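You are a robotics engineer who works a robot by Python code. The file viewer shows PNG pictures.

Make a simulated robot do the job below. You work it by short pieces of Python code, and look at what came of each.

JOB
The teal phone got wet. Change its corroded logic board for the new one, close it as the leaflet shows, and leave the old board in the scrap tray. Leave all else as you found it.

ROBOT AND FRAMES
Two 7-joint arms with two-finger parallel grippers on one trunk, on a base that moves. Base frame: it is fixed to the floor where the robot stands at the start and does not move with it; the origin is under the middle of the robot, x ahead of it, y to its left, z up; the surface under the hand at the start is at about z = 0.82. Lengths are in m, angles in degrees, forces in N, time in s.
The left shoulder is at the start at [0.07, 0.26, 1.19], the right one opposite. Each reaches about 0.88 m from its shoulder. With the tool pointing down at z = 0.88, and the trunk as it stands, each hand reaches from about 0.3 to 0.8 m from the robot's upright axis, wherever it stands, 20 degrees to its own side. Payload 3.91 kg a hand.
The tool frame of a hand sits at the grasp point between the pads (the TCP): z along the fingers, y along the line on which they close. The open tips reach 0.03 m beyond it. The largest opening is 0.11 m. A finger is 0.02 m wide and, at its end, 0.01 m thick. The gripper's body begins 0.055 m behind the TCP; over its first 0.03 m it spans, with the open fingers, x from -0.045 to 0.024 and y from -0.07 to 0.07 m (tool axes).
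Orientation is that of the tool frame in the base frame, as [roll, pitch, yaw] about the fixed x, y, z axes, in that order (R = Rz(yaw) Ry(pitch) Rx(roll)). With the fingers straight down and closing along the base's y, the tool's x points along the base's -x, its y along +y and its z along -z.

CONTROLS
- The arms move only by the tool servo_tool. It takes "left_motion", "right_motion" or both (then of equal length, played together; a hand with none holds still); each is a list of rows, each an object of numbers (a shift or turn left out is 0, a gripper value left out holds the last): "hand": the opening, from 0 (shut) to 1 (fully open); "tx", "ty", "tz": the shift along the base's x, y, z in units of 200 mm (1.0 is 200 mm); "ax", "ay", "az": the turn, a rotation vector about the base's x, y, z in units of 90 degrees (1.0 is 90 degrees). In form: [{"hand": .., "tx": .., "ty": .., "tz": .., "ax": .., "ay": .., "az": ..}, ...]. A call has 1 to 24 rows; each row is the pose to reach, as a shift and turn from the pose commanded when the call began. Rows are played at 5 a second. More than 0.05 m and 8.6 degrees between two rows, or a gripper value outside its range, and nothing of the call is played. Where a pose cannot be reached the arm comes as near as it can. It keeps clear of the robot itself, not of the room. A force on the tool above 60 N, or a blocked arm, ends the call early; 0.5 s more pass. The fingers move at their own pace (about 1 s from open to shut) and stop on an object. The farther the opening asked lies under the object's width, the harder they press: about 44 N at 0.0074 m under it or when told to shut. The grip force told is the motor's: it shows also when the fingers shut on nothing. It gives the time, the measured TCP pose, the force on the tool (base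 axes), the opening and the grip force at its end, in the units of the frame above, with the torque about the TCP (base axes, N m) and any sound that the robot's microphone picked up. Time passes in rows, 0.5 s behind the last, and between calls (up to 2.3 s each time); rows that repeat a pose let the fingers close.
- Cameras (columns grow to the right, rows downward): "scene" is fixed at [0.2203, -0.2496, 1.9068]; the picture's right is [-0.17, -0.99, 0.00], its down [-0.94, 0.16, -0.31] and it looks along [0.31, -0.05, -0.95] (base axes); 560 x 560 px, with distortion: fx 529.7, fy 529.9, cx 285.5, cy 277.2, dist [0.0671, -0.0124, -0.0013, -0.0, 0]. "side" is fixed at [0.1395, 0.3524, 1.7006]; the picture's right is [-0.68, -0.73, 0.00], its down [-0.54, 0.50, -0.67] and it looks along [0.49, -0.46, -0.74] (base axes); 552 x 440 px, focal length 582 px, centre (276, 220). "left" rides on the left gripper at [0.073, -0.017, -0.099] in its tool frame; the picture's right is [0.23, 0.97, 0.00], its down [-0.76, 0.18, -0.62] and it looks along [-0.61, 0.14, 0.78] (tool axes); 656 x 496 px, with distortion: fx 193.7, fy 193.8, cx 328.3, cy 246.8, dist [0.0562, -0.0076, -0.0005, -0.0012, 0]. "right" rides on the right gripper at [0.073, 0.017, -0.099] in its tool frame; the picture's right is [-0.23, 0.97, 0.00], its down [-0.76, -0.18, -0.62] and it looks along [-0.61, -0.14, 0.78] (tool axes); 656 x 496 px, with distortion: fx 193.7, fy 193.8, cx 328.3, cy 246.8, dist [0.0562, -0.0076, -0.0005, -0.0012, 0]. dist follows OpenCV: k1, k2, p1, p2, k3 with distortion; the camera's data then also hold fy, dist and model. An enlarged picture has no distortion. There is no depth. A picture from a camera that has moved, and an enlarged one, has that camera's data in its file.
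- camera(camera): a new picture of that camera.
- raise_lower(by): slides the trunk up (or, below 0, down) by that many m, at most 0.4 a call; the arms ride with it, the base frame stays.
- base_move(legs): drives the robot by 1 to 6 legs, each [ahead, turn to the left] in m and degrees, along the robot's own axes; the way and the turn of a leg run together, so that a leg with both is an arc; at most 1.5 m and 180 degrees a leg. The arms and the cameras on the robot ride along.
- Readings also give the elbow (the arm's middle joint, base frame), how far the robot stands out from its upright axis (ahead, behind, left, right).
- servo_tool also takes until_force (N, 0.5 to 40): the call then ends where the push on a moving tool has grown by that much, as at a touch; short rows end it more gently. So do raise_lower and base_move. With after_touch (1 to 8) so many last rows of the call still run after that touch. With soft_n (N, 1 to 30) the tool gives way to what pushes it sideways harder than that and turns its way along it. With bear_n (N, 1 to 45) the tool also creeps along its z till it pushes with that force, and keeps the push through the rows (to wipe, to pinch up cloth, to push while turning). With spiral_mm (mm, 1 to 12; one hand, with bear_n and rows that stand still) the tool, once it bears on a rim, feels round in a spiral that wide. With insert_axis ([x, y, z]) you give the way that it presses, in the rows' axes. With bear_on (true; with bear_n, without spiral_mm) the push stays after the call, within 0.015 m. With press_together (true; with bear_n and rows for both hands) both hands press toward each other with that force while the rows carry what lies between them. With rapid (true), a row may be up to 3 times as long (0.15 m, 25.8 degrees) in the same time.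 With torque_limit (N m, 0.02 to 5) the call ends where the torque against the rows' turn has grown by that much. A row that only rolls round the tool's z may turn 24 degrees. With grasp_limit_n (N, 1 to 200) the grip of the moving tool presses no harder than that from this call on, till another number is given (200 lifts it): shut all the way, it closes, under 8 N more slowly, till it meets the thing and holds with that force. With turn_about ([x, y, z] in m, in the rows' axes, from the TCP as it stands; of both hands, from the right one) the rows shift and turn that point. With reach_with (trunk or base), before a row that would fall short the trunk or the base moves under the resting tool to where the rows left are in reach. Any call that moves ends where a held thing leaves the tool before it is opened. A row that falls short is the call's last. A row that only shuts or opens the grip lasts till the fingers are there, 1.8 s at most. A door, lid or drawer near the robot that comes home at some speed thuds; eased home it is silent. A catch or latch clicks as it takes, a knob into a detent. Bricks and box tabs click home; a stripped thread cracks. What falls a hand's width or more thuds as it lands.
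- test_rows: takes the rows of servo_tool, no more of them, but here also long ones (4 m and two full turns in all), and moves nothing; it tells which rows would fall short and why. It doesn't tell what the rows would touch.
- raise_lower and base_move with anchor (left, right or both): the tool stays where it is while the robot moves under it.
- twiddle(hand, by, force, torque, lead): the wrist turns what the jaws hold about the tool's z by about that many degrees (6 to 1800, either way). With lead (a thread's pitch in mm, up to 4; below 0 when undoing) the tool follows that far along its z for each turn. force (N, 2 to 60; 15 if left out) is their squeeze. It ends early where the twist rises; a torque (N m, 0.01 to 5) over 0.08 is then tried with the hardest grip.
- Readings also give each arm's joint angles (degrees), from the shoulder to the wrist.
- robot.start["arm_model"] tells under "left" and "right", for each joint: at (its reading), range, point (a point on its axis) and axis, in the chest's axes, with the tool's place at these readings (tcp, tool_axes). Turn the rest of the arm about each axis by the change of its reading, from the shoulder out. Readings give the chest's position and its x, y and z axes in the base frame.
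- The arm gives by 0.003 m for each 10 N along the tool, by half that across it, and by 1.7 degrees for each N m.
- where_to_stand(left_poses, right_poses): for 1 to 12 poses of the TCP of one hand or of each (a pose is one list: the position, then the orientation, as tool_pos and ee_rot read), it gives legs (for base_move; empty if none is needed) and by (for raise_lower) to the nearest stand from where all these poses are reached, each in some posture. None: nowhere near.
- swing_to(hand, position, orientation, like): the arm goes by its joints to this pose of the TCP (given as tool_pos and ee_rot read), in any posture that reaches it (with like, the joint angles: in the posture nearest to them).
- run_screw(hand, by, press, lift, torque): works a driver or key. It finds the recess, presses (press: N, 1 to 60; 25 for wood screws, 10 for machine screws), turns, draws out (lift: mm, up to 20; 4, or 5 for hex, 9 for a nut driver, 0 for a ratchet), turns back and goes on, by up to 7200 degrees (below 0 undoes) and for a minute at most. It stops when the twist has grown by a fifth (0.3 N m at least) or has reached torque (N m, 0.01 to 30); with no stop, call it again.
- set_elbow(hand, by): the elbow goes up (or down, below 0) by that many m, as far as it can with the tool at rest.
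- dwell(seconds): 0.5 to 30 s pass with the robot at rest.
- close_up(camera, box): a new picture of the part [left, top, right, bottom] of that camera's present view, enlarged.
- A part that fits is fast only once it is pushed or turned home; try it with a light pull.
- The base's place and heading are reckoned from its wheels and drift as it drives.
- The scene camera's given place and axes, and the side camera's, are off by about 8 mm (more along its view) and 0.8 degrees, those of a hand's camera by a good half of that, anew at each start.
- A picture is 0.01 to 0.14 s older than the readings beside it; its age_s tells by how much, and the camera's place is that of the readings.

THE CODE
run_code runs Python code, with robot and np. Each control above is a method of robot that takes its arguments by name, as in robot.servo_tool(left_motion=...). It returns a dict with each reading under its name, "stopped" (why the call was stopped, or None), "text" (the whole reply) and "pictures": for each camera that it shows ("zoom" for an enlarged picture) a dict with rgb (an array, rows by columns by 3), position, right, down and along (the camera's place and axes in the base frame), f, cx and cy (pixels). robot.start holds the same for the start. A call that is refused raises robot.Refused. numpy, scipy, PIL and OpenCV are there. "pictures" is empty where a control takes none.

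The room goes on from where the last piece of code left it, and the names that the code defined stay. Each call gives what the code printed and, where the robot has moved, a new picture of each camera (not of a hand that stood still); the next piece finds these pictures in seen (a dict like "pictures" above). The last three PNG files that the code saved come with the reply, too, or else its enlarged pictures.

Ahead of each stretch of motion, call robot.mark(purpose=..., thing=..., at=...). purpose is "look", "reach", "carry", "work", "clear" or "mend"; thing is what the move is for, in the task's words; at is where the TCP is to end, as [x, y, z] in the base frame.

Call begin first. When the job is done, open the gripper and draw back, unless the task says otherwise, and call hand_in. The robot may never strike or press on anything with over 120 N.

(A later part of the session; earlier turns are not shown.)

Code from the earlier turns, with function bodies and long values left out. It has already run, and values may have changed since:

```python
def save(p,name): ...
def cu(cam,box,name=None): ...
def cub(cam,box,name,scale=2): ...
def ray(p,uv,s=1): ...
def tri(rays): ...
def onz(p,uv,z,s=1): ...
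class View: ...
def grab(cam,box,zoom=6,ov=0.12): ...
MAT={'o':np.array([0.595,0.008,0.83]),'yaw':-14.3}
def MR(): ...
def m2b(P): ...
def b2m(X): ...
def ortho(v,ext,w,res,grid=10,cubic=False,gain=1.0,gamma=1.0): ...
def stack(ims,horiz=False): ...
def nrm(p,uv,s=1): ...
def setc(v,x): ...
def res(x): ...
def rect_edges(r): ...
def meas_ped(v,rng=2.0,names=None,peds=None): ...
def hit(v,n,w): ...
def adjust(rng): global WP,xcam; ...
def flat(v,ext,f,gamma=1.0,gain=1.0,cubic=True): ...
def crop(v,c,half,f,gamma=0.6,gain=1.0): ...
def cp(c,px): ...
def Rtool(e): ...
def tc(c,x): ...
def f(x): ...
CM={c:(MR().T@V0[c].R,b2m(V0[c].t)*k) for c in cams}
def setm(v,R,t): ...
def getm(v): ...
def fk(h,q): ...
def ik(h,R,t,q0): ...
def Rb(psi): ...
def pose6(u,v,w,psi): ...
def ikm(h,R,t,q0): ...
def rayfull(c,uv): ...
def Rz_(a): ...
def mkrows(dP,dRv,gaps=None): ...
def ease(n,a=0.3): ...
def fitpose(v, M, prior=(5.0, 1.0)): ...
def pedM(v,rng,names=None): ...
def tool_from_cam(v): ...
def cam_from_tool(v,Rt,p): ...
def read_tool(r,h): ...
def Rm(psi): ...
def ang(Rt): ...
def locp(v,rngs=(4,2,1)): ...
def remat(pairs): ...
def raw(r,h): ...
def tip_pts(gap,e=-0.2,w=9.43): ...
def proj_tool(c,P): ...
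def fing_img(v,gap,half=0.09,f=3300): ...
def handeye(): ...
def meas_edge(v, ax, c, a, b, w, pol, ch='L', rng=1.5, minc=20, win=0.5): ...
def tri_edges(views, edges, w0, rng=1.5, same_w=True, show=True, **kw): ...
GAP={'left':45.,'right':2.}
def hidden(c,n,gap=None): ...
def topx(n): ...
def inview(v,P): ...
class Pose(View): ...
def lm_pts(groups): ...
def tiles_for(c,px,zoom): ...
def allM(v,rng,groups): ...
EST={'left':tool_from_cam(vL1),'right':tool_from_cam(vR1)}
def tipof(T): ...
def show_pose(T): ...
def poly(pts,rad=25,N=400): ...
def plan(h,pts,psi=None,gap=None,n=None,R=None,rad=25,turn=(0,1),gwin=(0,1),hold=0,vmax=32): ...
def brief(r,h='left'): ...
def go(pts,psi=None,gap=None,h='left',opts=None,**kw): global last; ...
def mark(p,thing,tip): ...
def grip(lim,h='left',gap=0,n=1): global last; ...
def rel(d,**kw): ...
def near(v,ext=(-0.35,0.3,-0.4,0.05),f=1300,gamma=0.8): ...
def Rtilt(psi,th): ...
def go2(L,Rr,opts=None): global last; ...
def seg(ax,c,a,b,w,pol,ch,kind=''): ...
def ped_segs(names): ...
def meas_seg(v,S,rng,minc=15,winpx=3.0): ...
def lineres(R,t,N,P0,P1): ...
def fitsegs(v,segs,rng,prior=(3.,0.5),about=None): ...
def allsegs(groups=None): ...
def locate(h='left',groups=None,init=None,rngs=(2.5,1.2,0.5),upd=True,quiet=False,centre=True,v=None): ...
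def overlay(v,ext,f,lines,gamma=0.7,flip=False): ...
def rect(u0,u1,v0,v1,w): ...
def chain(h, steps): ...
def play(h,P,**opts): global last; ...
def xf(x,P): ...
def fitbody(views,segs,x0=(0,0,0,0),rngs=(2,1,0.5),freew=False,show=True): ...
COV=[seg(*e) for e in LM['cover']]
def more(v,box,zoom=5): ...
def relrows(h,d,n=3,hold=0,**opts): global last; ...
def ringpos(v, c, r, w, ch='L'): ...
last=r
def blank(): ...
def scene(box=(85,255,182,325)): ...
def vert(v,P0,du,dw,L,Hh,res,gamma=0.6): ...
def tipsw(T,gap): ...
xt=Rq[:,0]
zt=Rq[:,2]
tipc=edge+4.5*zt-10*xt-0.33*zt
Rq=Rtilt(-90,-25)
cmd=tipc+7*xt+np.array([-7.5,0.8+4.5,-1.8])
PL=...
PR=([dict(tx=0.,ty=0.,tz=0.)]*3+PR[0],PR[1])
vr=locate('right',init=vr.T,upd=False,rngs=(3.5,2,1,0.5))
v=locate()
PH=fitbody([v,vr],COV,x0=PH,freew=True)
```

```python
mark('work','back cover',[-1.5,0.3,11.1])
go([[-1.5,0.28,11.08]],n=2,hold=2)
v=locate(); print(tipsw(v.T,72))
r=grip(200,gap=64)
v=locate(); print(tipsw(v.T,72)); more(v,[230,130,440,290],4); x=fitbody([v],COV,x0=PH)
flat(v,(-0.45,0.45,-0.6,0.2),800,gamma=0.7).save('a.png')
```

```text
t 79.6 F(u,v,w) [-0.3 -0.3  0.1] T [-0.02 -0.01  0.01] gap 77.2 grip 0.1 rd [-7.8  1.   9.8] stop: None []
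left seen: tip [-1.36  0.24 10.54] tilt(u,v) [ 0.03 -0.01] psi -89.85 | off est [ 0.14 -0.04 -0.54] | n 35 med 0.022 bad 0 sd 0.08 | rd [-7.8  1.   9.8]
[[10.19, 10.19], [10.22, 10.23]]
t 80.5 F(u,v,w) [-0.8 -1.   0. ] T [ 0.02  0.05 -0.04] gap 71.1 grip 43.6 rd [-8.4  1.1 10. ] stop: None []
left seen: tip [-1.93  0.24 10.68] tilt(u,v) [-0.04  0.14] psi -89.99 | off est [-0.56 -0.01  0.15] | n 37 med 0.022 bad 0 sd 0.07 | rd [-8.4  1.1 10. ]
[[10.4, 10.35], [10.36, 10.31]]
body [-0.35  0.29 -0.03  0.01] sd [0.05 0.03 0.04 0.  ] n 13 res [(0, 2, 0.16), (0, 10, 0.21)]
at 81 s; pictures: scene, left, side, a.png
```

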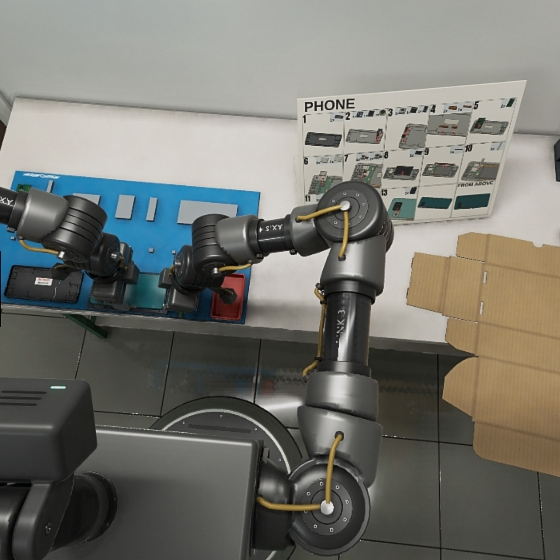

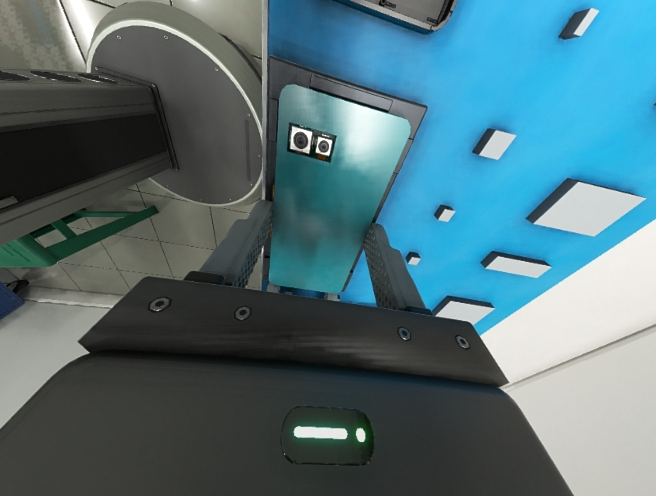

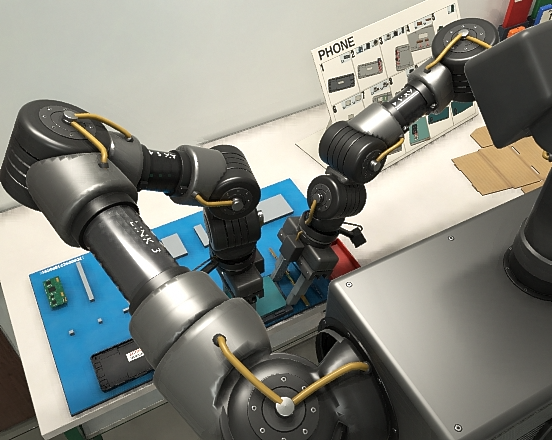

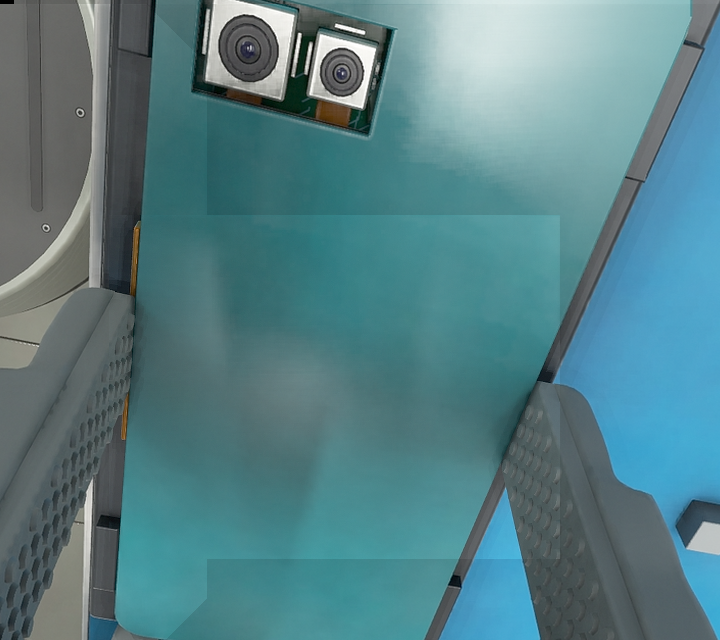

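```python
def heard(r): return [l for l in r['text'].split('\n') if l.startswith('heard')]
for i in range(3):
    r=relrows('left',[0,0,0.9],n=1,hold=2); brief(last,'right')
    v=locate(); more(v,[230,130,440,290],4); x=fitbody([v],COV,x0=PH,freew=True); print(tipsw(v.T,72))
    if r['stopped'] or heard(r) or x[3]>0.8: break
blank()
```

```text
t 81.2 F(u,v,w) [-2.  -0.4 -1.3] T [-0.01  0.01 -0.08] gap 71.2 grip 43.1 rd [-8.3  1.1 10.3] stop: None []
t 81.2 F(u,v,w) [15.2  0.5  0.6] T [ 0.01 -0.35 -0.02] gap 48.1 grip 0.0 rd [77.9 -1.1  2.3] stop: None []
left seen: tip [-1.88  0.25 11.05] tilt(u,v) [-0.07  0.3 ] psi -90.07 | off est [0.05 0.01 0.37] | n 37 med 0.021 bad 0 sd 0.07 | rd [-8.3  1.1 10.3]
body [-0.31  0.32 -0.03  0.45] sd [0.06 0.04 0.05 0.07] n 14 res [(0, 0, -0.2), (0, 10, 0.39), (0, 11, 0.17)]
[[10.82, 10.71], [10.73, 10.62]]
t 81.9 F(u,v,w) [-1.7 -1.3 -1.6] T [ 0.   -0.01 -0.03] gap 70.6 grip 41.7 rd [-8.6  1.  10.4] stop: None []
t 81.9 F(u,v,w) [15.5  1.  -0.3] T [ 0.01 -0.32 -0.01] gap 48.1 grip 0.1 rd [77.7 -1.2  2.5] stop: None []
left seen: tip [-1.63  0.23 11.7 ] tilt(u,v) [-0.05  0.26] psi -89.99 | off est [ 0.25 -0.02  0.65] | n 37 med 0.021 bad 0 sd 0.08 | rd [-8.6  1.  10.4]
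body [-0.33  0.32 -0.04  0.7 ] sd [0.05 0.04 0.05 0.09] n 13 res [(0, 0, -0.19), (0, 10, 0.51), (0, 11, 0.26)]
[[11.45, 11.36], [11.38, 11.29]]
t 82.6 F(u,v,w) [-1.2 -0.8 -1.3] T [ 0.    0.03 -0.02] gap 70.6 grip 41.6 rd [-8.5  1.1 10.8] stop: None []
t 82.6 F(u,v,w) [15.1  0.4  0.3] T [ 0.01 -0.33  0.  ] gap 48.1 grip 0.0 rd [77.7 -1.2  2.5] stop: None []
left seen: tip [-1.52  0.23 12.18] tilt(u,v) [-0.1   0.27] psi -89.98 | off est [ 0.11 -0.01  0.48] | n 37 med 0.018 bad 0 sd 0.07 | rd [-8.5  1.1 10.8]
body [-0.36  0.36 -0.1   1.13] sd [0.05 0.03 0.04 0.08] n 12 res [(0, 11, 0.44), (0, 13, 0.16)]
[[11.96, 11.87], [11.84, 11.74]]
at 83 s; pictures: scene, side, a.png
```

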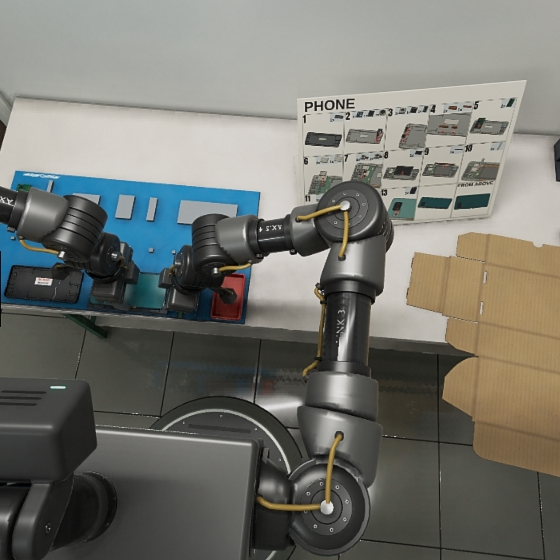

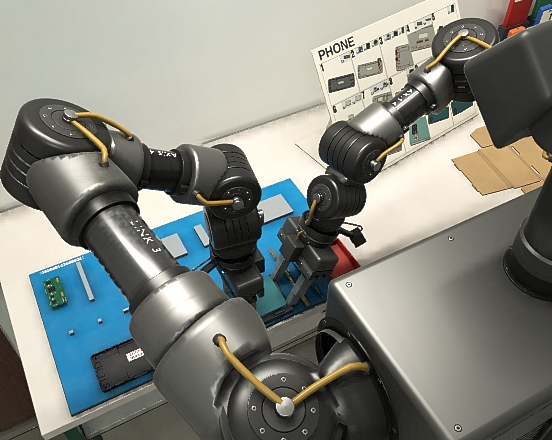

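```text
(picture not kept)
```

```python
r=relrows('left',[0,0,-2.7],n=2,hold=1)
Rq=Rm(-90); EST['left']=(Rq,np.array([-1.4,0.25,10.6])-30*Rq[:,2])
mark('reach','back cover',[-36,0.3,11])
play('left',chain('left',[dict(pts=[[-1.4,0.25,10.6]],gap=78,n=1,hold=1),dict(pts=[[-36,0.3,11.0]],n=6,hold=2)]))
v=locate(); print(tipsw(v.T,72))
grip(15,gap=64)
r=relrows('left',[0,0,-6.5],n=14,hold=1,until_force=3.5)
v=locate(init=(v.T[0],v.T[1]+[0,0,-2.5]),rngs=(4,2,1,0.5)); print(tipsw(v.T,72)); blank()
```

```text
t 83.3 F(u,v,w) [-0.2 -0.3  2.7] T [-0.02 -0.01 -0.01] gap 70.6 grip 41.7 rd [-8.5  1.1  9.9] stop: None []
t 85.9 F(u,v,w) [-0.9 -0.5  0.1] T [-0.    0.01  0.02] gap 77.7 grip 0.1 rd [-41.9   0.6  12.1] stop: None []
left seen: tip [-35.38  -0.53  11.61] tilt(u,v) [-0.01  0.3 ] psi -90.01 | off est [ 0.62 -0.83  0.61] | n 37 med 0.021 bad 0 sd 0.08 | rd [-41.9   0.6  12.1]
[[11.34, 11.23], [11.32, 11.22]]
t 87.1 F(u,v,w) [-0.5  2.2  1.2] T [0.02 0.07 0.03] gap 71.3 grip 12.9 rd [-41.8   1.3  11.7] stop: None []
t 88.8 F(u,v,w) [ 0.1  1.6 -0.9] T [-0.01  0.02 -0.01] gap 71.3 grip 12.1 rd [-42.7   0.4  11.1] stop: stopped in row 6 (left hand): the force on the tool changed by as much as was asked; the commanded pose now lies on the row's line, as far along as the tool got ["stopped in row 6 (left hand): the force on the tool changed by as much as was asked; the commanded pose now lies on the row's line, as far along as the tool got"]
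left seen: tip [-36.37   0.15  11.16] tilt(u,v) [0.05 0.29] psi -89.98 | off est [-0.99  0.67  2.05] | n 37 med 0.022 bad 0 sd 0.08 | rd [-42.7   0.4  11.1]
[[10.84, 10.74], [10.91, 10.81]]
at 89 s; pictures: scene, left, side, a.png
```

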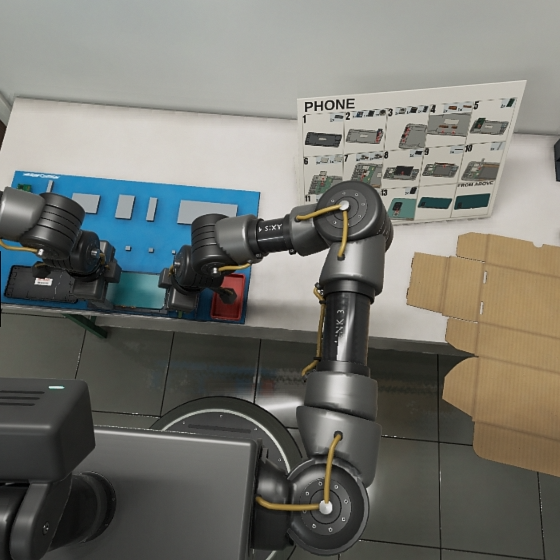

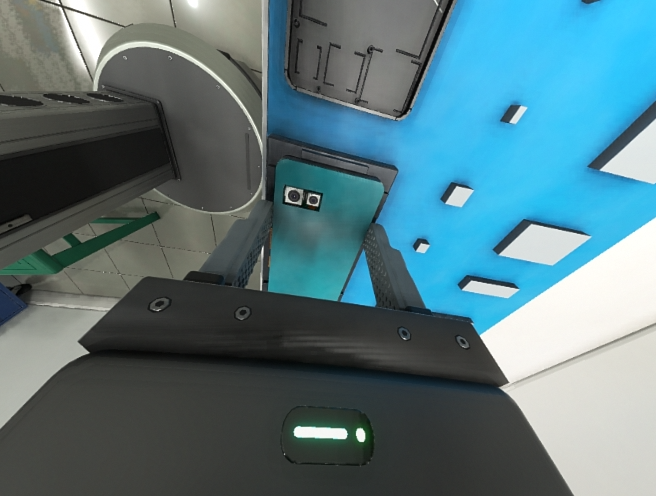

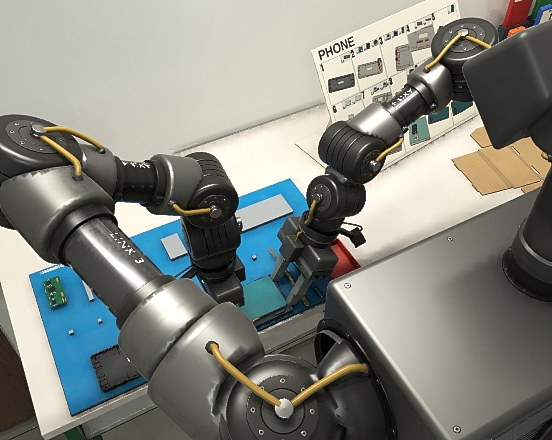

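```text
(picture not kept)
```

```python
play('left',chain('left',[dict(pts=[[-36.3,0.25,11.2]],gap=76,n=1,hold=1),dict(pts=[[-36.3,0.25,10.2]],n=2,hold=2)]))
v=locate(); print(tipsw(v.T,72))
grip(15,gap=64)
r=relrows('left',[0,0,-6.0],n=12,hold=1,until_force=3.5)
v=locate(init=(v.T[0],v.T[1]+[0,0,-2]),rngs=(4,2,1,0.5)); print(tipsw(v.T,72)); blank()
```

```text
t 90.9 F(u,v,w) [-1.  -0.5 -0.1] T [ 0.02 -0.    0.03] gap 76.4 grip 0.0 rd [-41.7   1.1  10.3] stop: None []
left seen: tip [-35.35   0.89   9.63] tilt(u,v) [0.05 0.32] psi -90.01 | off est [ 0.95  0.64 -0.57] | n 37 med 0.019 bad 0 sd 0.08 | rd [-41.7   1.1  10.3]
[[9.33, 9.21], [9.39, 9.28]]
t 91.7 F(u,v,w) [ 1.  -0.7  1.9] T [-0.04  0.05  0.07] gap 71.5 grip 13.0 rd [-41.6   0.6  10.4] stop: None []
t 93.4 F(u,v,w) [ 1.4 -0.2  0.1] T [-0.03  0.01  0.  ] gap 71.5 grip 12.8 rd [-41.6   0.6  10.1] stop: stopped in row 6 (left hand): the force on the tool changed by as much as was asked; the commanded pose now lies on the row's line, as far along as the tool got ["stopped in row 6 (left hand): the force on the tool changed by as much as was asked; the commanded pose now lies on the row's line, as far along as the tool got"]
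left seen: tip [-35.13   0.41   9.45] tilt(u,v) [-0.02 -0.1 ] psi -90.02 | off est [ 0.22 -0.48  1.82] | n 37 med 0.018 bad 0 sd 0.08 | rd [-41.6   0.6  10.1]
[[9.12, 9.16], [9.09, 9.13]]
at 93 s; pictures: scene, side, a.png
```

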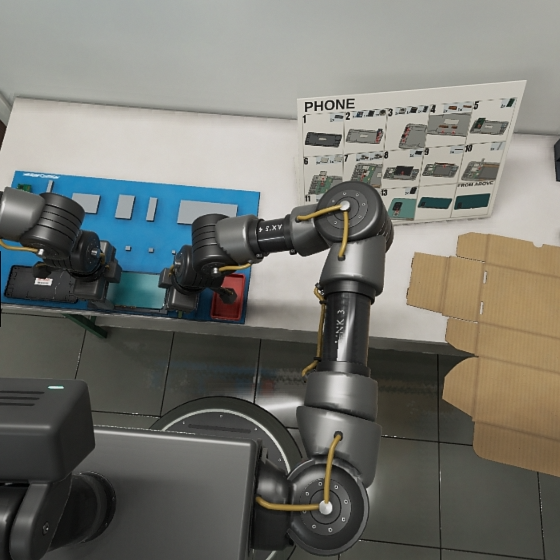

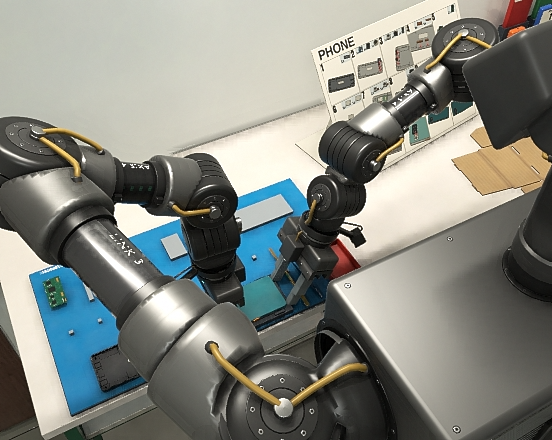

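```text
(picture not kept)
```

```python
grip(30,gap=64)
r=relrows('left',[-3,0,0],n=2,hold=2)
v=locate(); print(tipsw(v.T,72)); blank()
```

```text
t 93.9 F(u,v,w) [ 3.4 -1.   0.6] T [-0.02 -0.01  0.02] gap 71.4 grip 29.1 rd [-41.6   0.6  10.1] stop: None []
t 94.8 F(u,v,w) [ 8.8 -2.7 -0.7] T [ 0.01 -0.2   0.03] gap 71.5 grip 26.1 rd [-41.6   0.6  10.5] stop: None []
left seen: tip [-35.18   0.43   9.87] tilt(u,v) [-0.08 -0.65] psi -90.02 | off est [-0.05  0.02  0.42] | n 37 med 0.014 bad 0 sd 0.08 | rd [-41.6   0.6  10.5]
[[9.48, 9.71], [9.38, 9.61]]
at 95 s; pictures: scene, side, a.png
```

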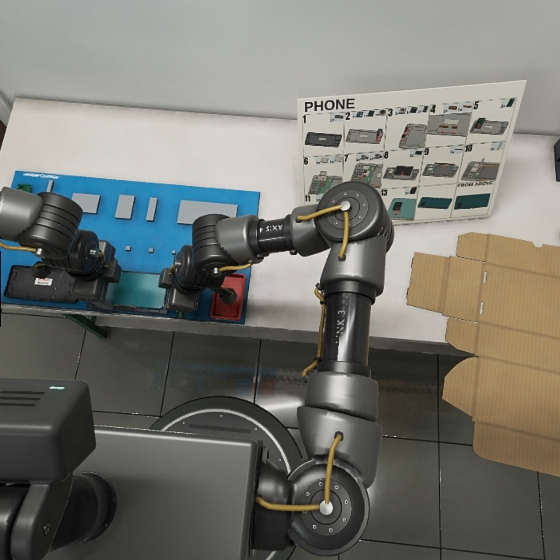

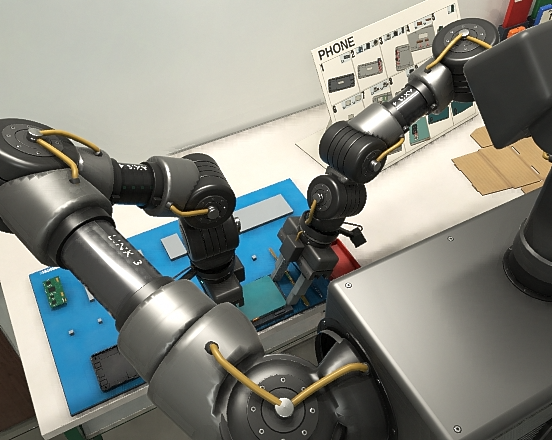

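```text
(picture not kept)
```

```python
Rq=Rtilt(90,27); EST['right']=(Rq,np.array([73+1.5,-2.7,4.8])-30*Rq[:,2]); GAP['right']=48
PR=chain('right',[dict(pts=[[88,0,5]],n=3),dict(pts=[[90,0,32],[8.5,0.3,36],[8.5,0.3,23]],R=Rtilt(90,45),gap=79,rad=10,n=12,turn=(0.15,0.85),gwin=(0.15,0.6),hold=3)])
s=ease(3); PL=(mkrows(s[:,None]*(MR()@np.array([4,-1,-0.3])/1000),np.zeros((3,3))),v.T)
mark('reach','frame of the phone, to hold it down',[8.2,0.3,16.8])
go2(PL,PR)
vr=locate('right',rngs=(4,2,1,0.5)); v=locate(); more(v,[230,130,440,290],4); PH=fitbody([v],COV,x0=PH,freew=True); print(tipsw(v.T,72))
more(vr,[280,170,420,290],5)
overlay(vr,(-0.3,0.55,-0.45,0.2),1100,[],flip=True).save('a.png')
```

```text
t 98.5 F(u,v,w) [-0.8  0.8  0.3] T [-0.01  0.03  0.01] gap 71.5 grip 25.9 rd [-41.7  -0.2   8.6] stop: None []
t 98.5 F(u,v,w) [ 0.3 -0.  -0.5] T [ 0.02  0.01 -0.03] gap 79.2 grip 0.1 rd [10.8  3.3 19.3] stop: None []
right seen: tip [ 5.21 -1.83 23.38] tilt(u,v) [-0.98 44.86] psi 89.85 | off est [-3.29 -2.13  0.38] | n 4 med 0.003 bad 0 sd 2.86 | rd [10.8  3.3 19.3]
left seen: tip [-35.09  -0.4    9.5 ] tilt(u,v) [-0.04 -0.1 ] psi -90.00 | off est [ 0.09 -0.83 -0.37] | n 37 med 0.019 bad 0 sd 0.08 | rd [-41.7  -0.2   8.6]
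body [-0.27 -0.32 -0.   -0.21] sd [0.05 0.04 0.04 0.11] n 7 res []
[[9.18, 9.21], [9.13, 9.16]]
at 99 s; pictures: scene, right, side, a.png
```

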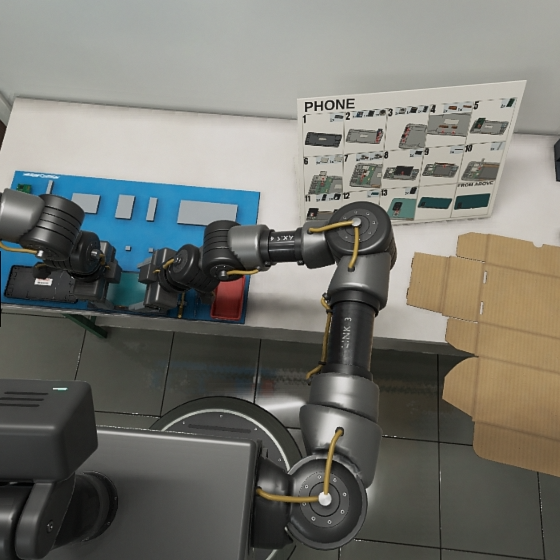

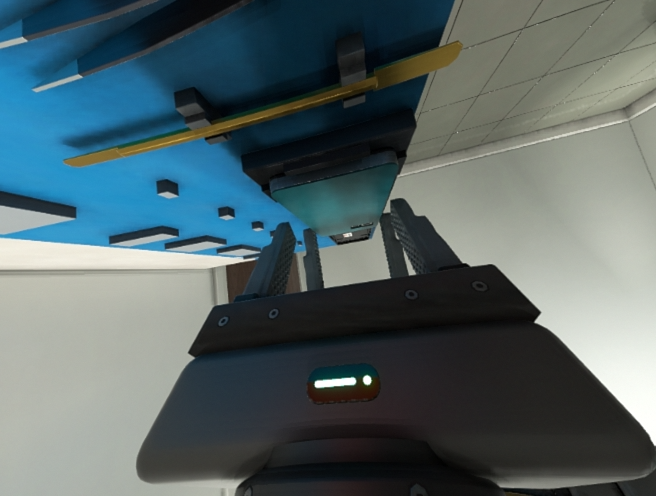

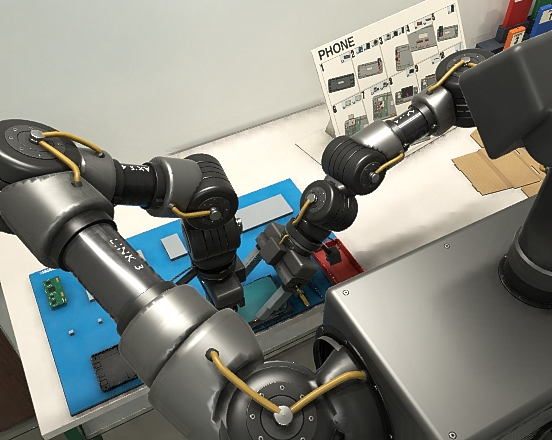

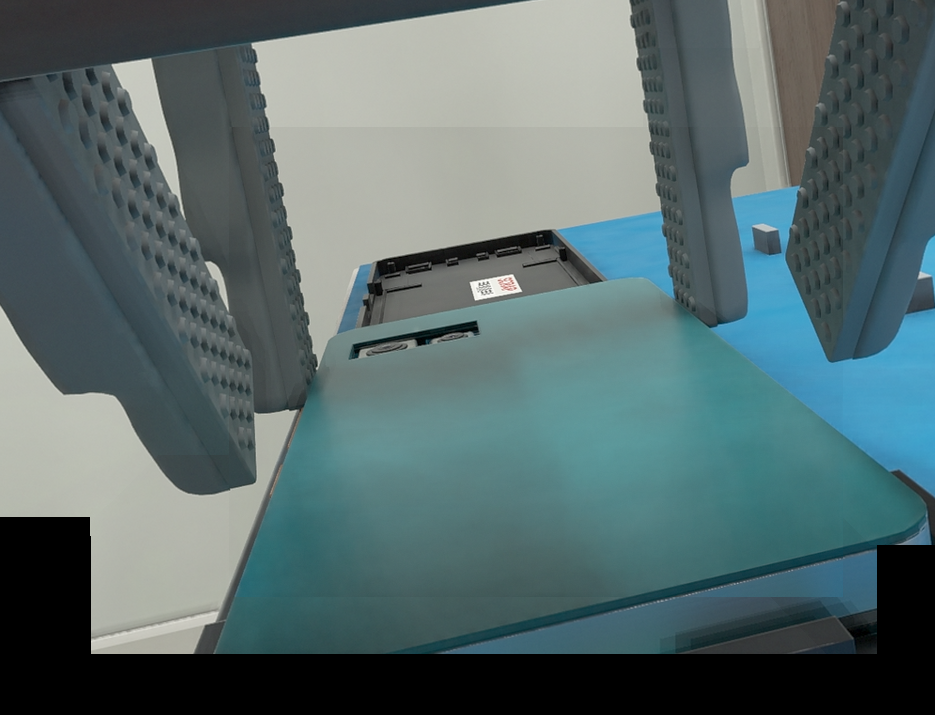

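```python
def shift_mat(du,dv=0,views=()):
    P=[getm(x) for x in views]; MAT['o']=MAT['o']+MR()@np.array([du,dv,0])/1000
    for x,p in zip(views,P): setm(x,*p)
shift_mat(-6.5,0,(v,vr))
CM['scene']=(CM['scene'][0],CM['scene'][1]+[6.5,0,0])
def scene(box=(60,190,245,325),fit=True,quiet=True):
    s=grab('scene',list(box)); setm(s,*CM['scene'])
    if fit:
        for g in (3,1.5,0.7): e,M=fitsegs(s,allsegs(),g,prior=(1.,0.03))
        if not quiet: print('scene',len(M),np.median(abs(e)),getm(s)[1]-CM['scene'][1])
    return s
T=read_tool(last,'right'); vr=locate('right',init=(T[0],T[1]+[0,0,0.7]),rngs=(4,2,1,0.5)); blank()
```

```text
right seen: tip [17.88  2.45 20.7 ] tilt(u,v) [ 0.12 43.93] psi 90.02 | off est [ 0.57 -0.8   0.72] | n 48 med 0.050 bad 0 sd 0.10 | rd [17.3  3.3 19.3]
at 99 s; pictures: a.png
```

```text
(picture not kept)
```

```python
Rq=Rtilt(90,44)
go([[7.3,-0.35,22],[7.3,-0.35,17.45]],h='right',R=Rq,rad=4,n=5,hold=3)
vr=locate('right'); c=tipof(vr.T)+10*vr.T[0][:,0]+0.33*vr.T[0][:,2]; print('corner',c)
if 9.7<c[2]<10.8 and abs(c[1]+0.35)<1:
    mark('work','frame of the phone, to hold it down',[7.3,-0.35,16.6])
    grip(4,h='right',gap=64)
    r=relrows('right',[0.7,0,-4.5],n=5,hold=2); brief(last,'left')
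    vr=locate('right',upd=False); c=tipof(vr.T)+10*vr.T[0][:,0]+0.33*vr.T[0][:,2]; print('corner',c)
more(vr,[330,170,430,250],6)
overlay(vr,(0.1,0.5,-0.35,-0.05),2200,[],flip=True).save('a.png')
```

```text
t 100.2 F(u,v,w) [0.7 0.3 0. ] T [-0.01 -0.   -0.04] gap 79.2 grip 0.1 rd [ 6.9  0.7 18.9] stop: None []
right seen: tip [ 7.14 -0.68 18.26] tilt(u,v) [ 0.12 43.94] psi 90.02 | off est [-0.16 -0.33  0.81] | n 45 med 0.058 bad 0 sd 0.11 | rd [ 6.9  0.7 18.9]
corner [14.1124 -0.6762 11.0794]
at 100 s; pictures: scene, right, side, a.png
```

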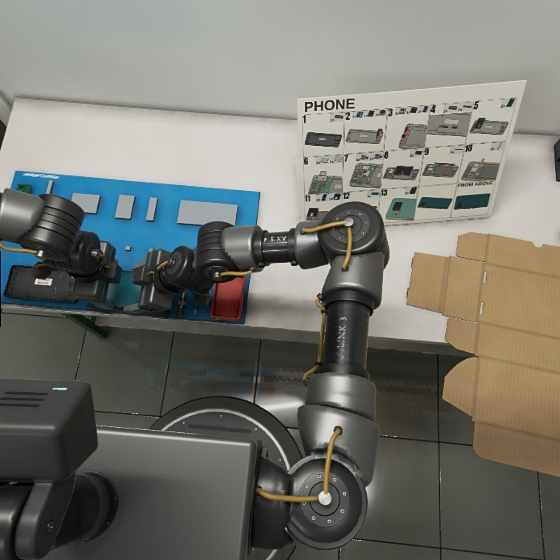

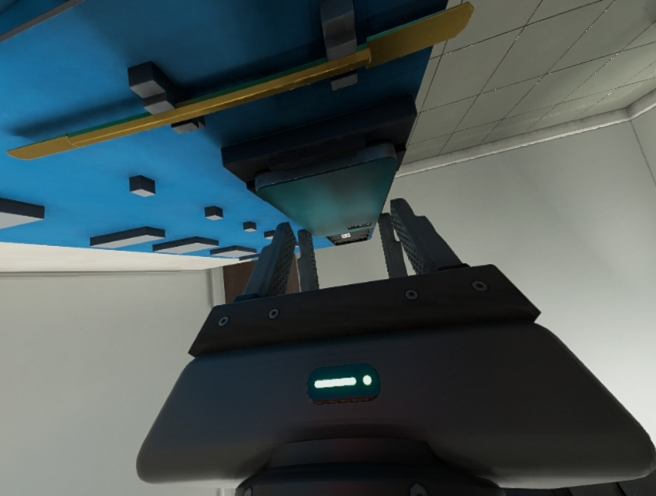

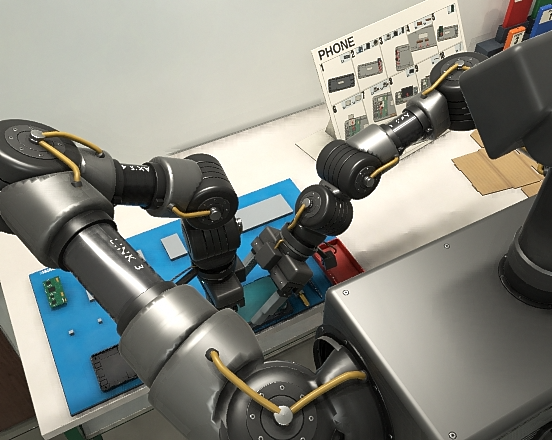

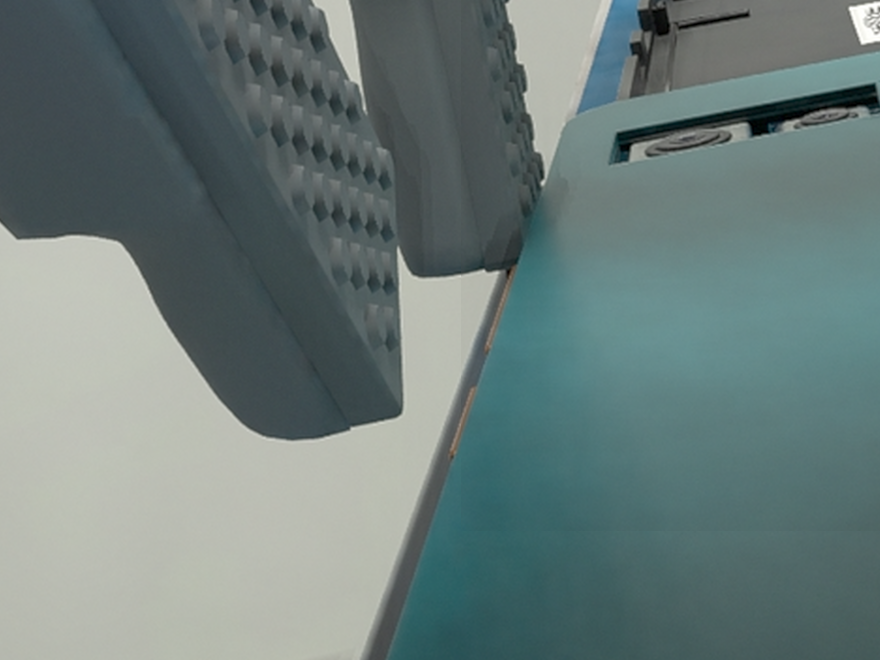

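```python
r=relrows('right',[0,0.25,-0.75],n=1,hold=2)
vr=locate('right'); c=tipof(vr.T)+10*vr.T[0][:,0]+0.33*vr.T[0][:,2]; print('corner',c)
if 9.55<c[2]<10.7 and abs(c[1]+0.35)<1:
    mark('work','frame of the phone, to hold it down',[7.3,-0.35,16.6])
    grip(4,h='right',gap=64)
    r=relrows('right',[0.7,0,-4.5],n=5,hold=2); brief(last,'left')
    vr=locate('right',upd=False); c=tipof(vr.T)+10*vr.T[0][:,0]+0.33*vr.T[0][:,2]; print('corner',c)
more(vr,[330,170,430,250],6)
overlay(vr,(0.1,0.5,-0.35,-0.05),1700,[],flip=True).save('a.png')
```

```text
t 100.9 F(u,v,w) [ 0.4 -0.7 -0.5] T [ 0.    0.   -0.02] gap 79.2 grip 0.0 rd [ 6.6  0.2 16.1] stop: None []
right seen: tip [ 7.09 -0.31 16.76] tilt(u,v) [ 0.13 43.94] psi 90.03 | off est [-0.05  0.37 -1.5 ] | n 46 med 0.060 bad 0 sd 0.12 | rd [ 6.6  0.2 16.1]
corner [14.0664 -0.3083  9.5786]
t 106.1 F(u,v,w) [ 0.1 -1.7  0.7] T [-0.04 -0.03  0.06] gap 73.1 grip 3.4 rd [ 6.4  0.1 15.9] stop: None []
t 107.7 F(u,v,w) [-0.4  0.4  3.9] T [-0.02  0.08  0.03] gap 73.2 grip 4.4 rd [ 8.7 -1.2 12.4] stop: None []
t 107.7 F(u,v,w) [0.  1.5 1.2] T [0.01 0.   0.03] gap 71.5 grip 25.5 rd [-35.1   0.    8.6] stop: None []
right seen: tip [ 7.85 -0.7  13.47] tilt(u,v) [ 0.13 44.11] psi 90.09 | off est [ 0.76 -0.39 -3.28] | n 42 med 0.061 bad 0 sd 0.13 | rd [ 8.7 -1.2 12.4]
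corner [14.8052 -0.6877  6.2773]
at 110 s; pictures: scene, right, side, a.png
```

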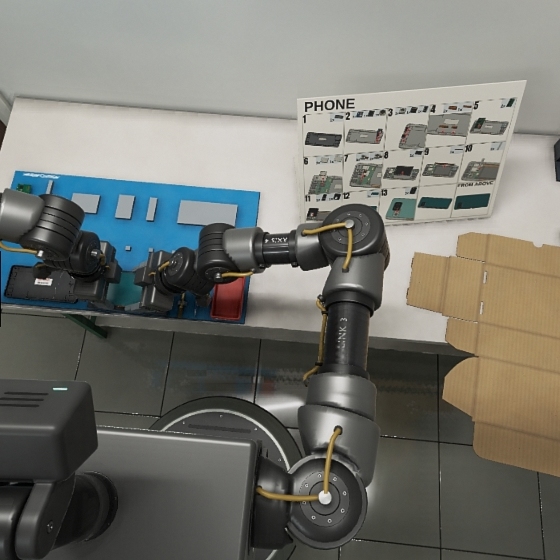

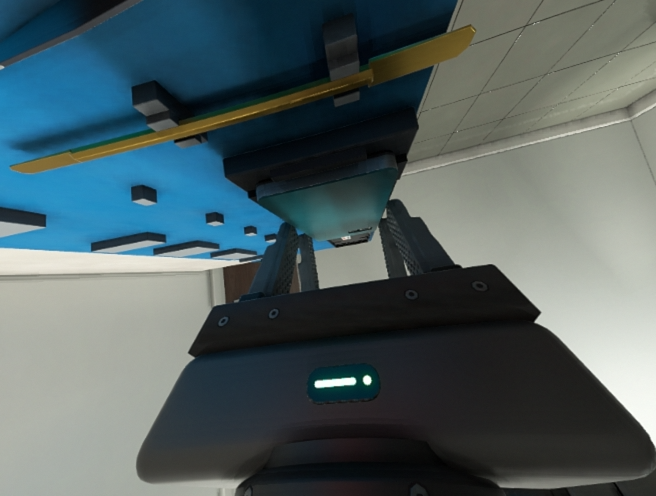

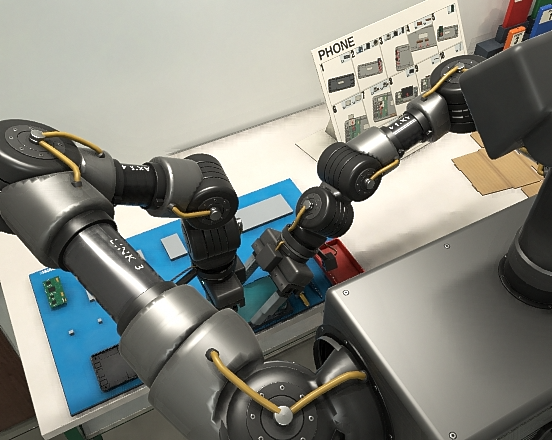

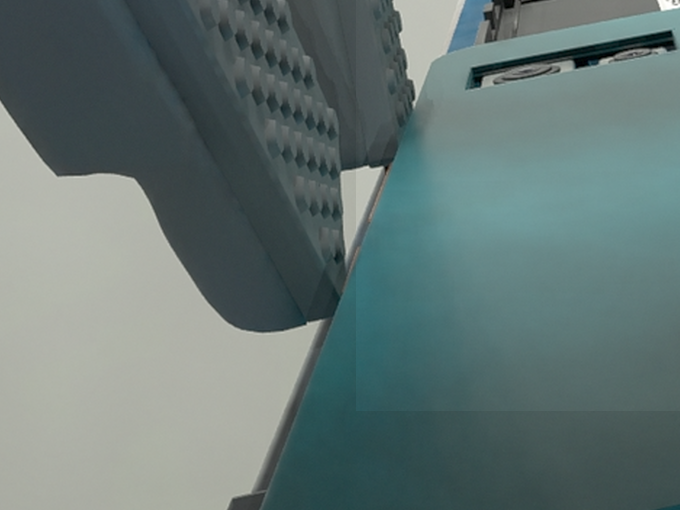

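```python
mark('mend','frame of the phone, to hold it down',[7.3,-0.35,17])
s=ease(3); rows=[dict(hand=77.5/110)]+mkrows(s[:,None]*(MR()@np.array([-0.7,0,5.8])/1000),np.zeros((3,3))); rows+=[dict(rows[-1])]*3
r=robot.servo_tool(right_motion=rows); last=r; brief(r,'right'); GAP['right']=77.5
vr=locate('right',init=(vr.T[0],vr.T[1]+[-0.7,0.3,4.6])); c=tipof(vr.T)+10*vr.T[0][:,0]+0.33*vr.T[0][:,2]; print('corner',c)
if 10.25<c[2]<11.6 and abs(c[1]+0.35)<1:
    mark('work','frame of the phone, to hold it down',[7.3,-0.35,16.9])
    grip(4,h='right',gap=64)
    r=relrows('right',[0.8,0,-5.5],n=5,hold=2); brief(last,'left')
    vr=locate('right',upd=False); c=tipof(vr.T)+10*vr.T[0][:,0]+0.33*vr.T[0][:,2]; print('corner',c)
more(vr,[330,170,430,250],6)
overlay(vr,(0.1,0.5,-0.35,-0.05),1700,[],flip=True).save('a.png')
```

```text
t 112.2 F(u,v,w) [-0.1 -0.2 -1.3] T [ 0.01 -0.02  0.01] gap 77.0 grip 0.1 rd [ 6.8  0.4 18.3] stop: None []
right seen: tip [ 6.95 -0.53 18.68] tilt(u,v) [ 0.16 44.13] psi 90.02 | off est [-0.21 -0.13  0.6 ] | n 46 med 0.056 bad 0 sd 0.11 | rd [ 6.8  0.4 18.3]
corner [13.8971 -0.5248 11.4762]
t 113.5 F(u,v,w) [-0.6  1.8  0.4] T [ 0.02  0.01 -0.02] gap 71.2 grip 12.0 rd [ 6.8  0.5 17.8] stop: None []
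t 115.0 F(u,v,w) [-0.3  1.8 11.5] T [-0.21  0.18 -0.08] gap 71.6 grip 6.8 rd [ 6.8  0.  16.8] stop: None []
t 115.0 F(u,v,w) [1.1 1.3 1.2] T [0.05 0.11 0.01] gap 71.5 grip 25.4 rd [-35.1  -0.2   8.6] stop: None []
right seen: tip [ 6.99 -0.3  17.3 ] tilt(u,v) [ 0.2  44.74] psi 89.78 | off est [ 0.04  0.23 -1.38] | n 44 med 0.058 bad 0 sd 0.12 | rd [ 6.8  0.  16.8]
corner [13.8641 -0.3241 10.0251]
at 115 s; pictures: scene, right, side, a.png
```

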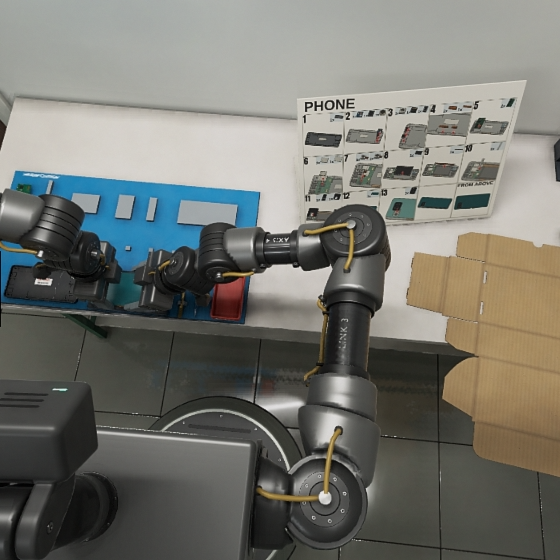

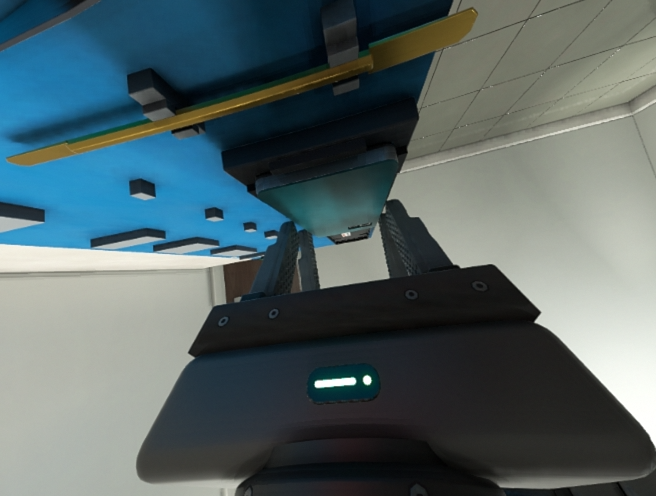

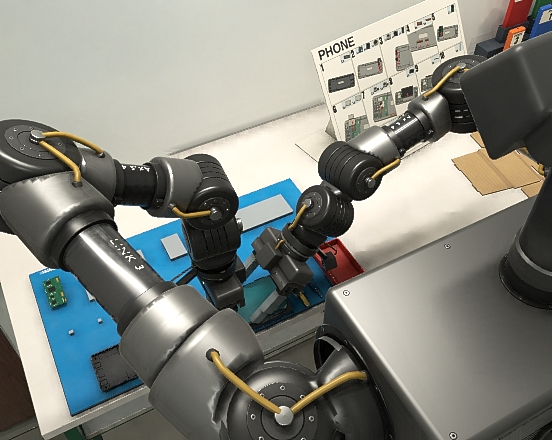

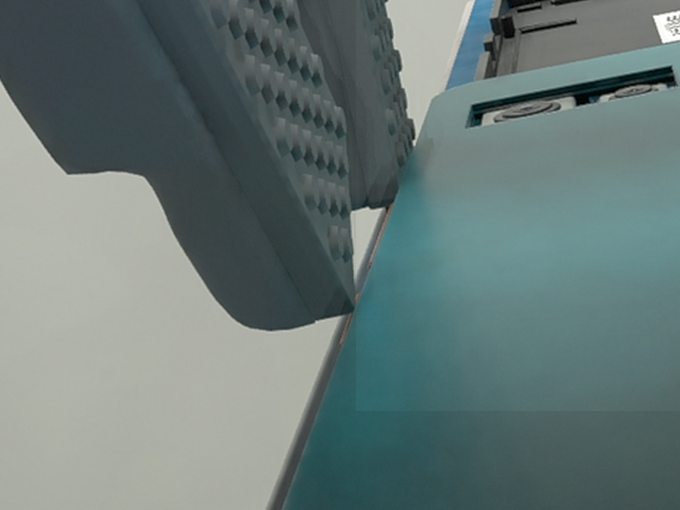

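```python
r=relrows('right',[0.3,0,-1.8],n=2,hold=1)
mark('work','back cover',[-35,-0.4,14])
for i in range(3):
    r=relrows('left',[0,0,1.8],n=2,hold=2); brief(last,'right')
    v=locate(); print(tipsw(v.T,72))
    if r['stopped'] or heard(r) or tipof(v.T)[2]>11.5: break
vr=locate('right',upd=False,quiet=True); more(vr,[280,170,420,290],5)
overlay(vr,(-0.3,0.55,-0.45,0.2),1100,[],flip=True).save('a.png')
```

```text
t 115.7 F(u,v,w) [-0.7  0.1 13.8] T [-0.34  0.21 -0.05] gap 71.6 grip 6.8 rd [ 6.7  0.1 16.7] stop: None []
t 116.6 F(u,v,w) [-0.7  4.2 -3. ] T [ 0.1   0.05 -0.01] gap 71.5 grip 25.9 rd [-35.   -0.2   8.6] stop: None []
t 116.6 F(u,v,w) [-0.7  0.4 14.3] T [-0.37  0.21  0.01] gap 71.5 grip 6.4 rd [ 6.8  0.1 16.6] stop: None []
left seen: tip [-34.99  -0.43   9.49] tilt(u,v) [ 0.14 -0.07] psi -90.01 | off est [ 0.11 -0.03 -0.01] | n 37 med 0.017 bad 0 sd 0.08 | rd [-35.   -0.2   8.6]
[[9.07, 9.09], [9.24, 9.26]]
t 117.5 F(u,v,w) [ 0.7  3.  -7.2] T [ 0.22 -0.03  0.  ] gap 71.5 grip 25.1 rd [-35.1  -0.2   8.8] stop: None []
t 117.5 F(u,v,w) [-0.3 -0.9 12.4] T [-0.33  0.18 -0.05] gap 71.5 grip 6.2 rd [ 6.8  0.  16.6] stop: None []
left seen: tip [-34.98  -0.46   9.71] tilt(u,v) [ 0.31 -0.06] psi -90.01 | off est [ 0.01 -0.02  0.21] | n 37 med 0.021 bad 0 sd 0.08 | rd [-35.1  -0.2   8.8]
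[[9.17, 9.19], [9.56, 9.58]]
t 119.0 F(u,v,w) [ 0.6  0.3 -0.1] T [ 0.06 -0.03  0.04] gap 64.1 grip 0.1 rd [-33.8   0.6  15.7] stop: stopped in row 4 (left hand): the held thing left the tool; the commanded pose is now the measured one ['heard: pop', 'stopped in row 4 (left hand): the held thing left the tool; the commanded pose is now the measured one']
t 119.0 F(u,v,w) [0.3 2.7 2.2] T [-0.03  0.06  0.02] gap 71.6 grip 5.7 rd [ 7.   0.3 16.8] stop: stopped in row 4 (left hand): the held thing left the tool; the commanded pose is now the measured one ['heard: pop', 'stopped in row 4 (left hand): the held thing left the tool; the commanded pose is now the measured one']
left seen: tip [-34.48   0.25  15.78] tilt(u,v) [ 0.1  -0.01] psi -90.00 | off est [0.5  0.7  6.07] | n 37 med 0.016 bad 0 sd 0.08 | rd [-33.8   0.6  15.7]
[[15.38, 15.38], [15.51, 15.51]]
at 119 s; pictures: scene, left, side, a.png
```

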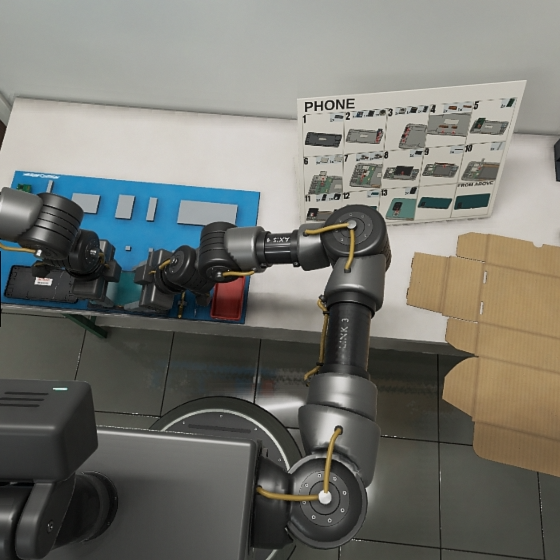

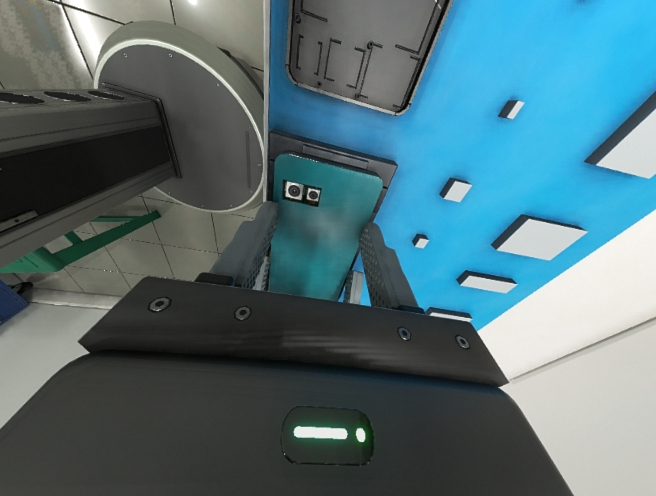

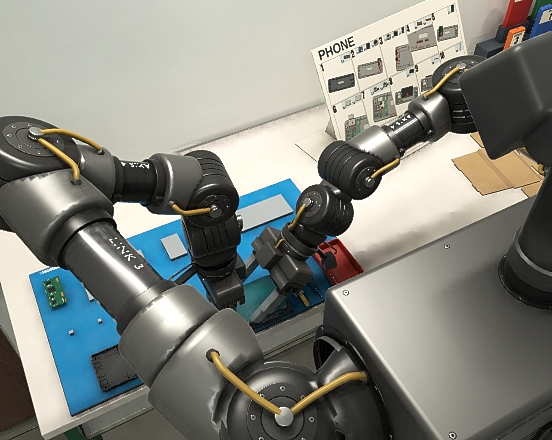

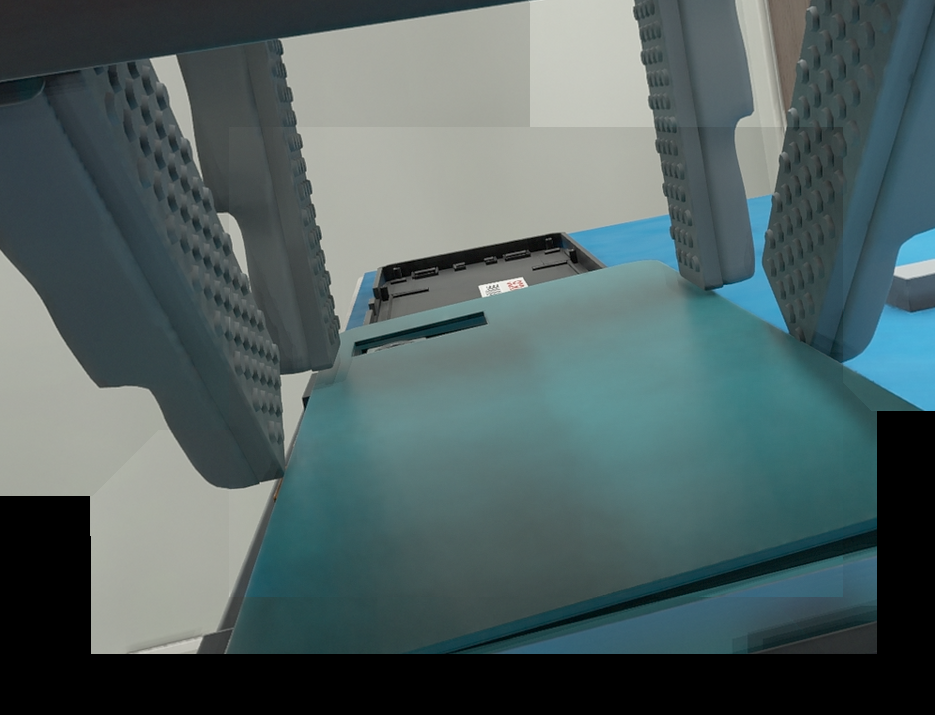

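```python
mark('clear','frame of the phone',[105,0,32])
EST['right']=(vr.T[0],vr.T[1]+[0,0,-0.7])
tR=tipof(EST['right'])
PR=chain('right',[dict(pts=[tR],gap=80,n=1,hold=1),dict(pts=[tR+[4,0,20],[105,0,38]],R=Rtilt(90,40),rad=12,n=8)])
tL=tipof(EST['left'])
PL=chain('left',[dict(pts=[tL+[0,0,4]],gap=78,n=2,hold=3),dict(pts=[[-1,0,19.5],[-1,0,16]],psi=-90,n=6,rad=3,hold=3)])
go2(PL,PR)
v=locate(rngs=(3,2,1,0.5)); more(v,[230,130,440,290],4); xc=fitbody([v],COV,x0=PH*[1,1,1,0],rngs=(3,1.5,0.5))
vr=locate('right',rngs=(4,2,1,0.5)); more(vr,[280,170,420,290],5); xc=fitbody([v,vr],COV,x0=xc,freew=True)
stack([flat(v,(-0.45,0.45,-0.75,0.2),700,gamma=0.7),overlay(vr,(-0.3,0.4,-0.4,0.15),1100,[],flip=True)],True).save('a.png')
```

```text
t 122.0 F(u,v,w) [-0.9 -0.4  0.3] T [ 0.01 -0.01 -0.01] gap 77.8 grip 0.1 rd [-0.2  1.7 15.3] stop: None []
t 122.0 F(u,v,w) [-0.1  0.2 -0.1] T [-0.01 -0.01 -0.02] gap 79.4 grip 0.0 rd [103.4   0.6  37.6] stop: None []
left seen: tip [-1.17  0.65 16.15] tilt(u,v) [ 0.09 -0.03] psi -89.99 | off est [-0.17  0.65  0.15] | n 35 med 0.017 bad 0 sd 0.09 | rd [-0.2  1.7 15.3]
body [-0.33 -0.4   0.63  0.  ] sd [0.03 0.03 0.06 0.  ] n 15 res [(0, 6, 0.16), (0, 9, 0.29), (0, 10, -0.24), (0, 14, -0.28)]
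right seen: tip [104.1    1.15  38.53] tilt(u,v) [ 0.07 40.02] psi 89.82 | off est [-0.9   1.15  0.53] | n 50 med 0.063 bad 0 sd 0.11 | rd [103.4   0.6  37.6]
body [-0.33 -0.36  0.69  0.04] sd [0.03 0.04 0.05 0.03] n 27 res [(0, 9, 0.39), (0, 10, -0.24), (0, 14, -0.17), (1, 9, 0.23), (1, 13, -0.16), (1, 14, -0.21)]
at 122 s; pictures: scene, right, left, side, a.png
```

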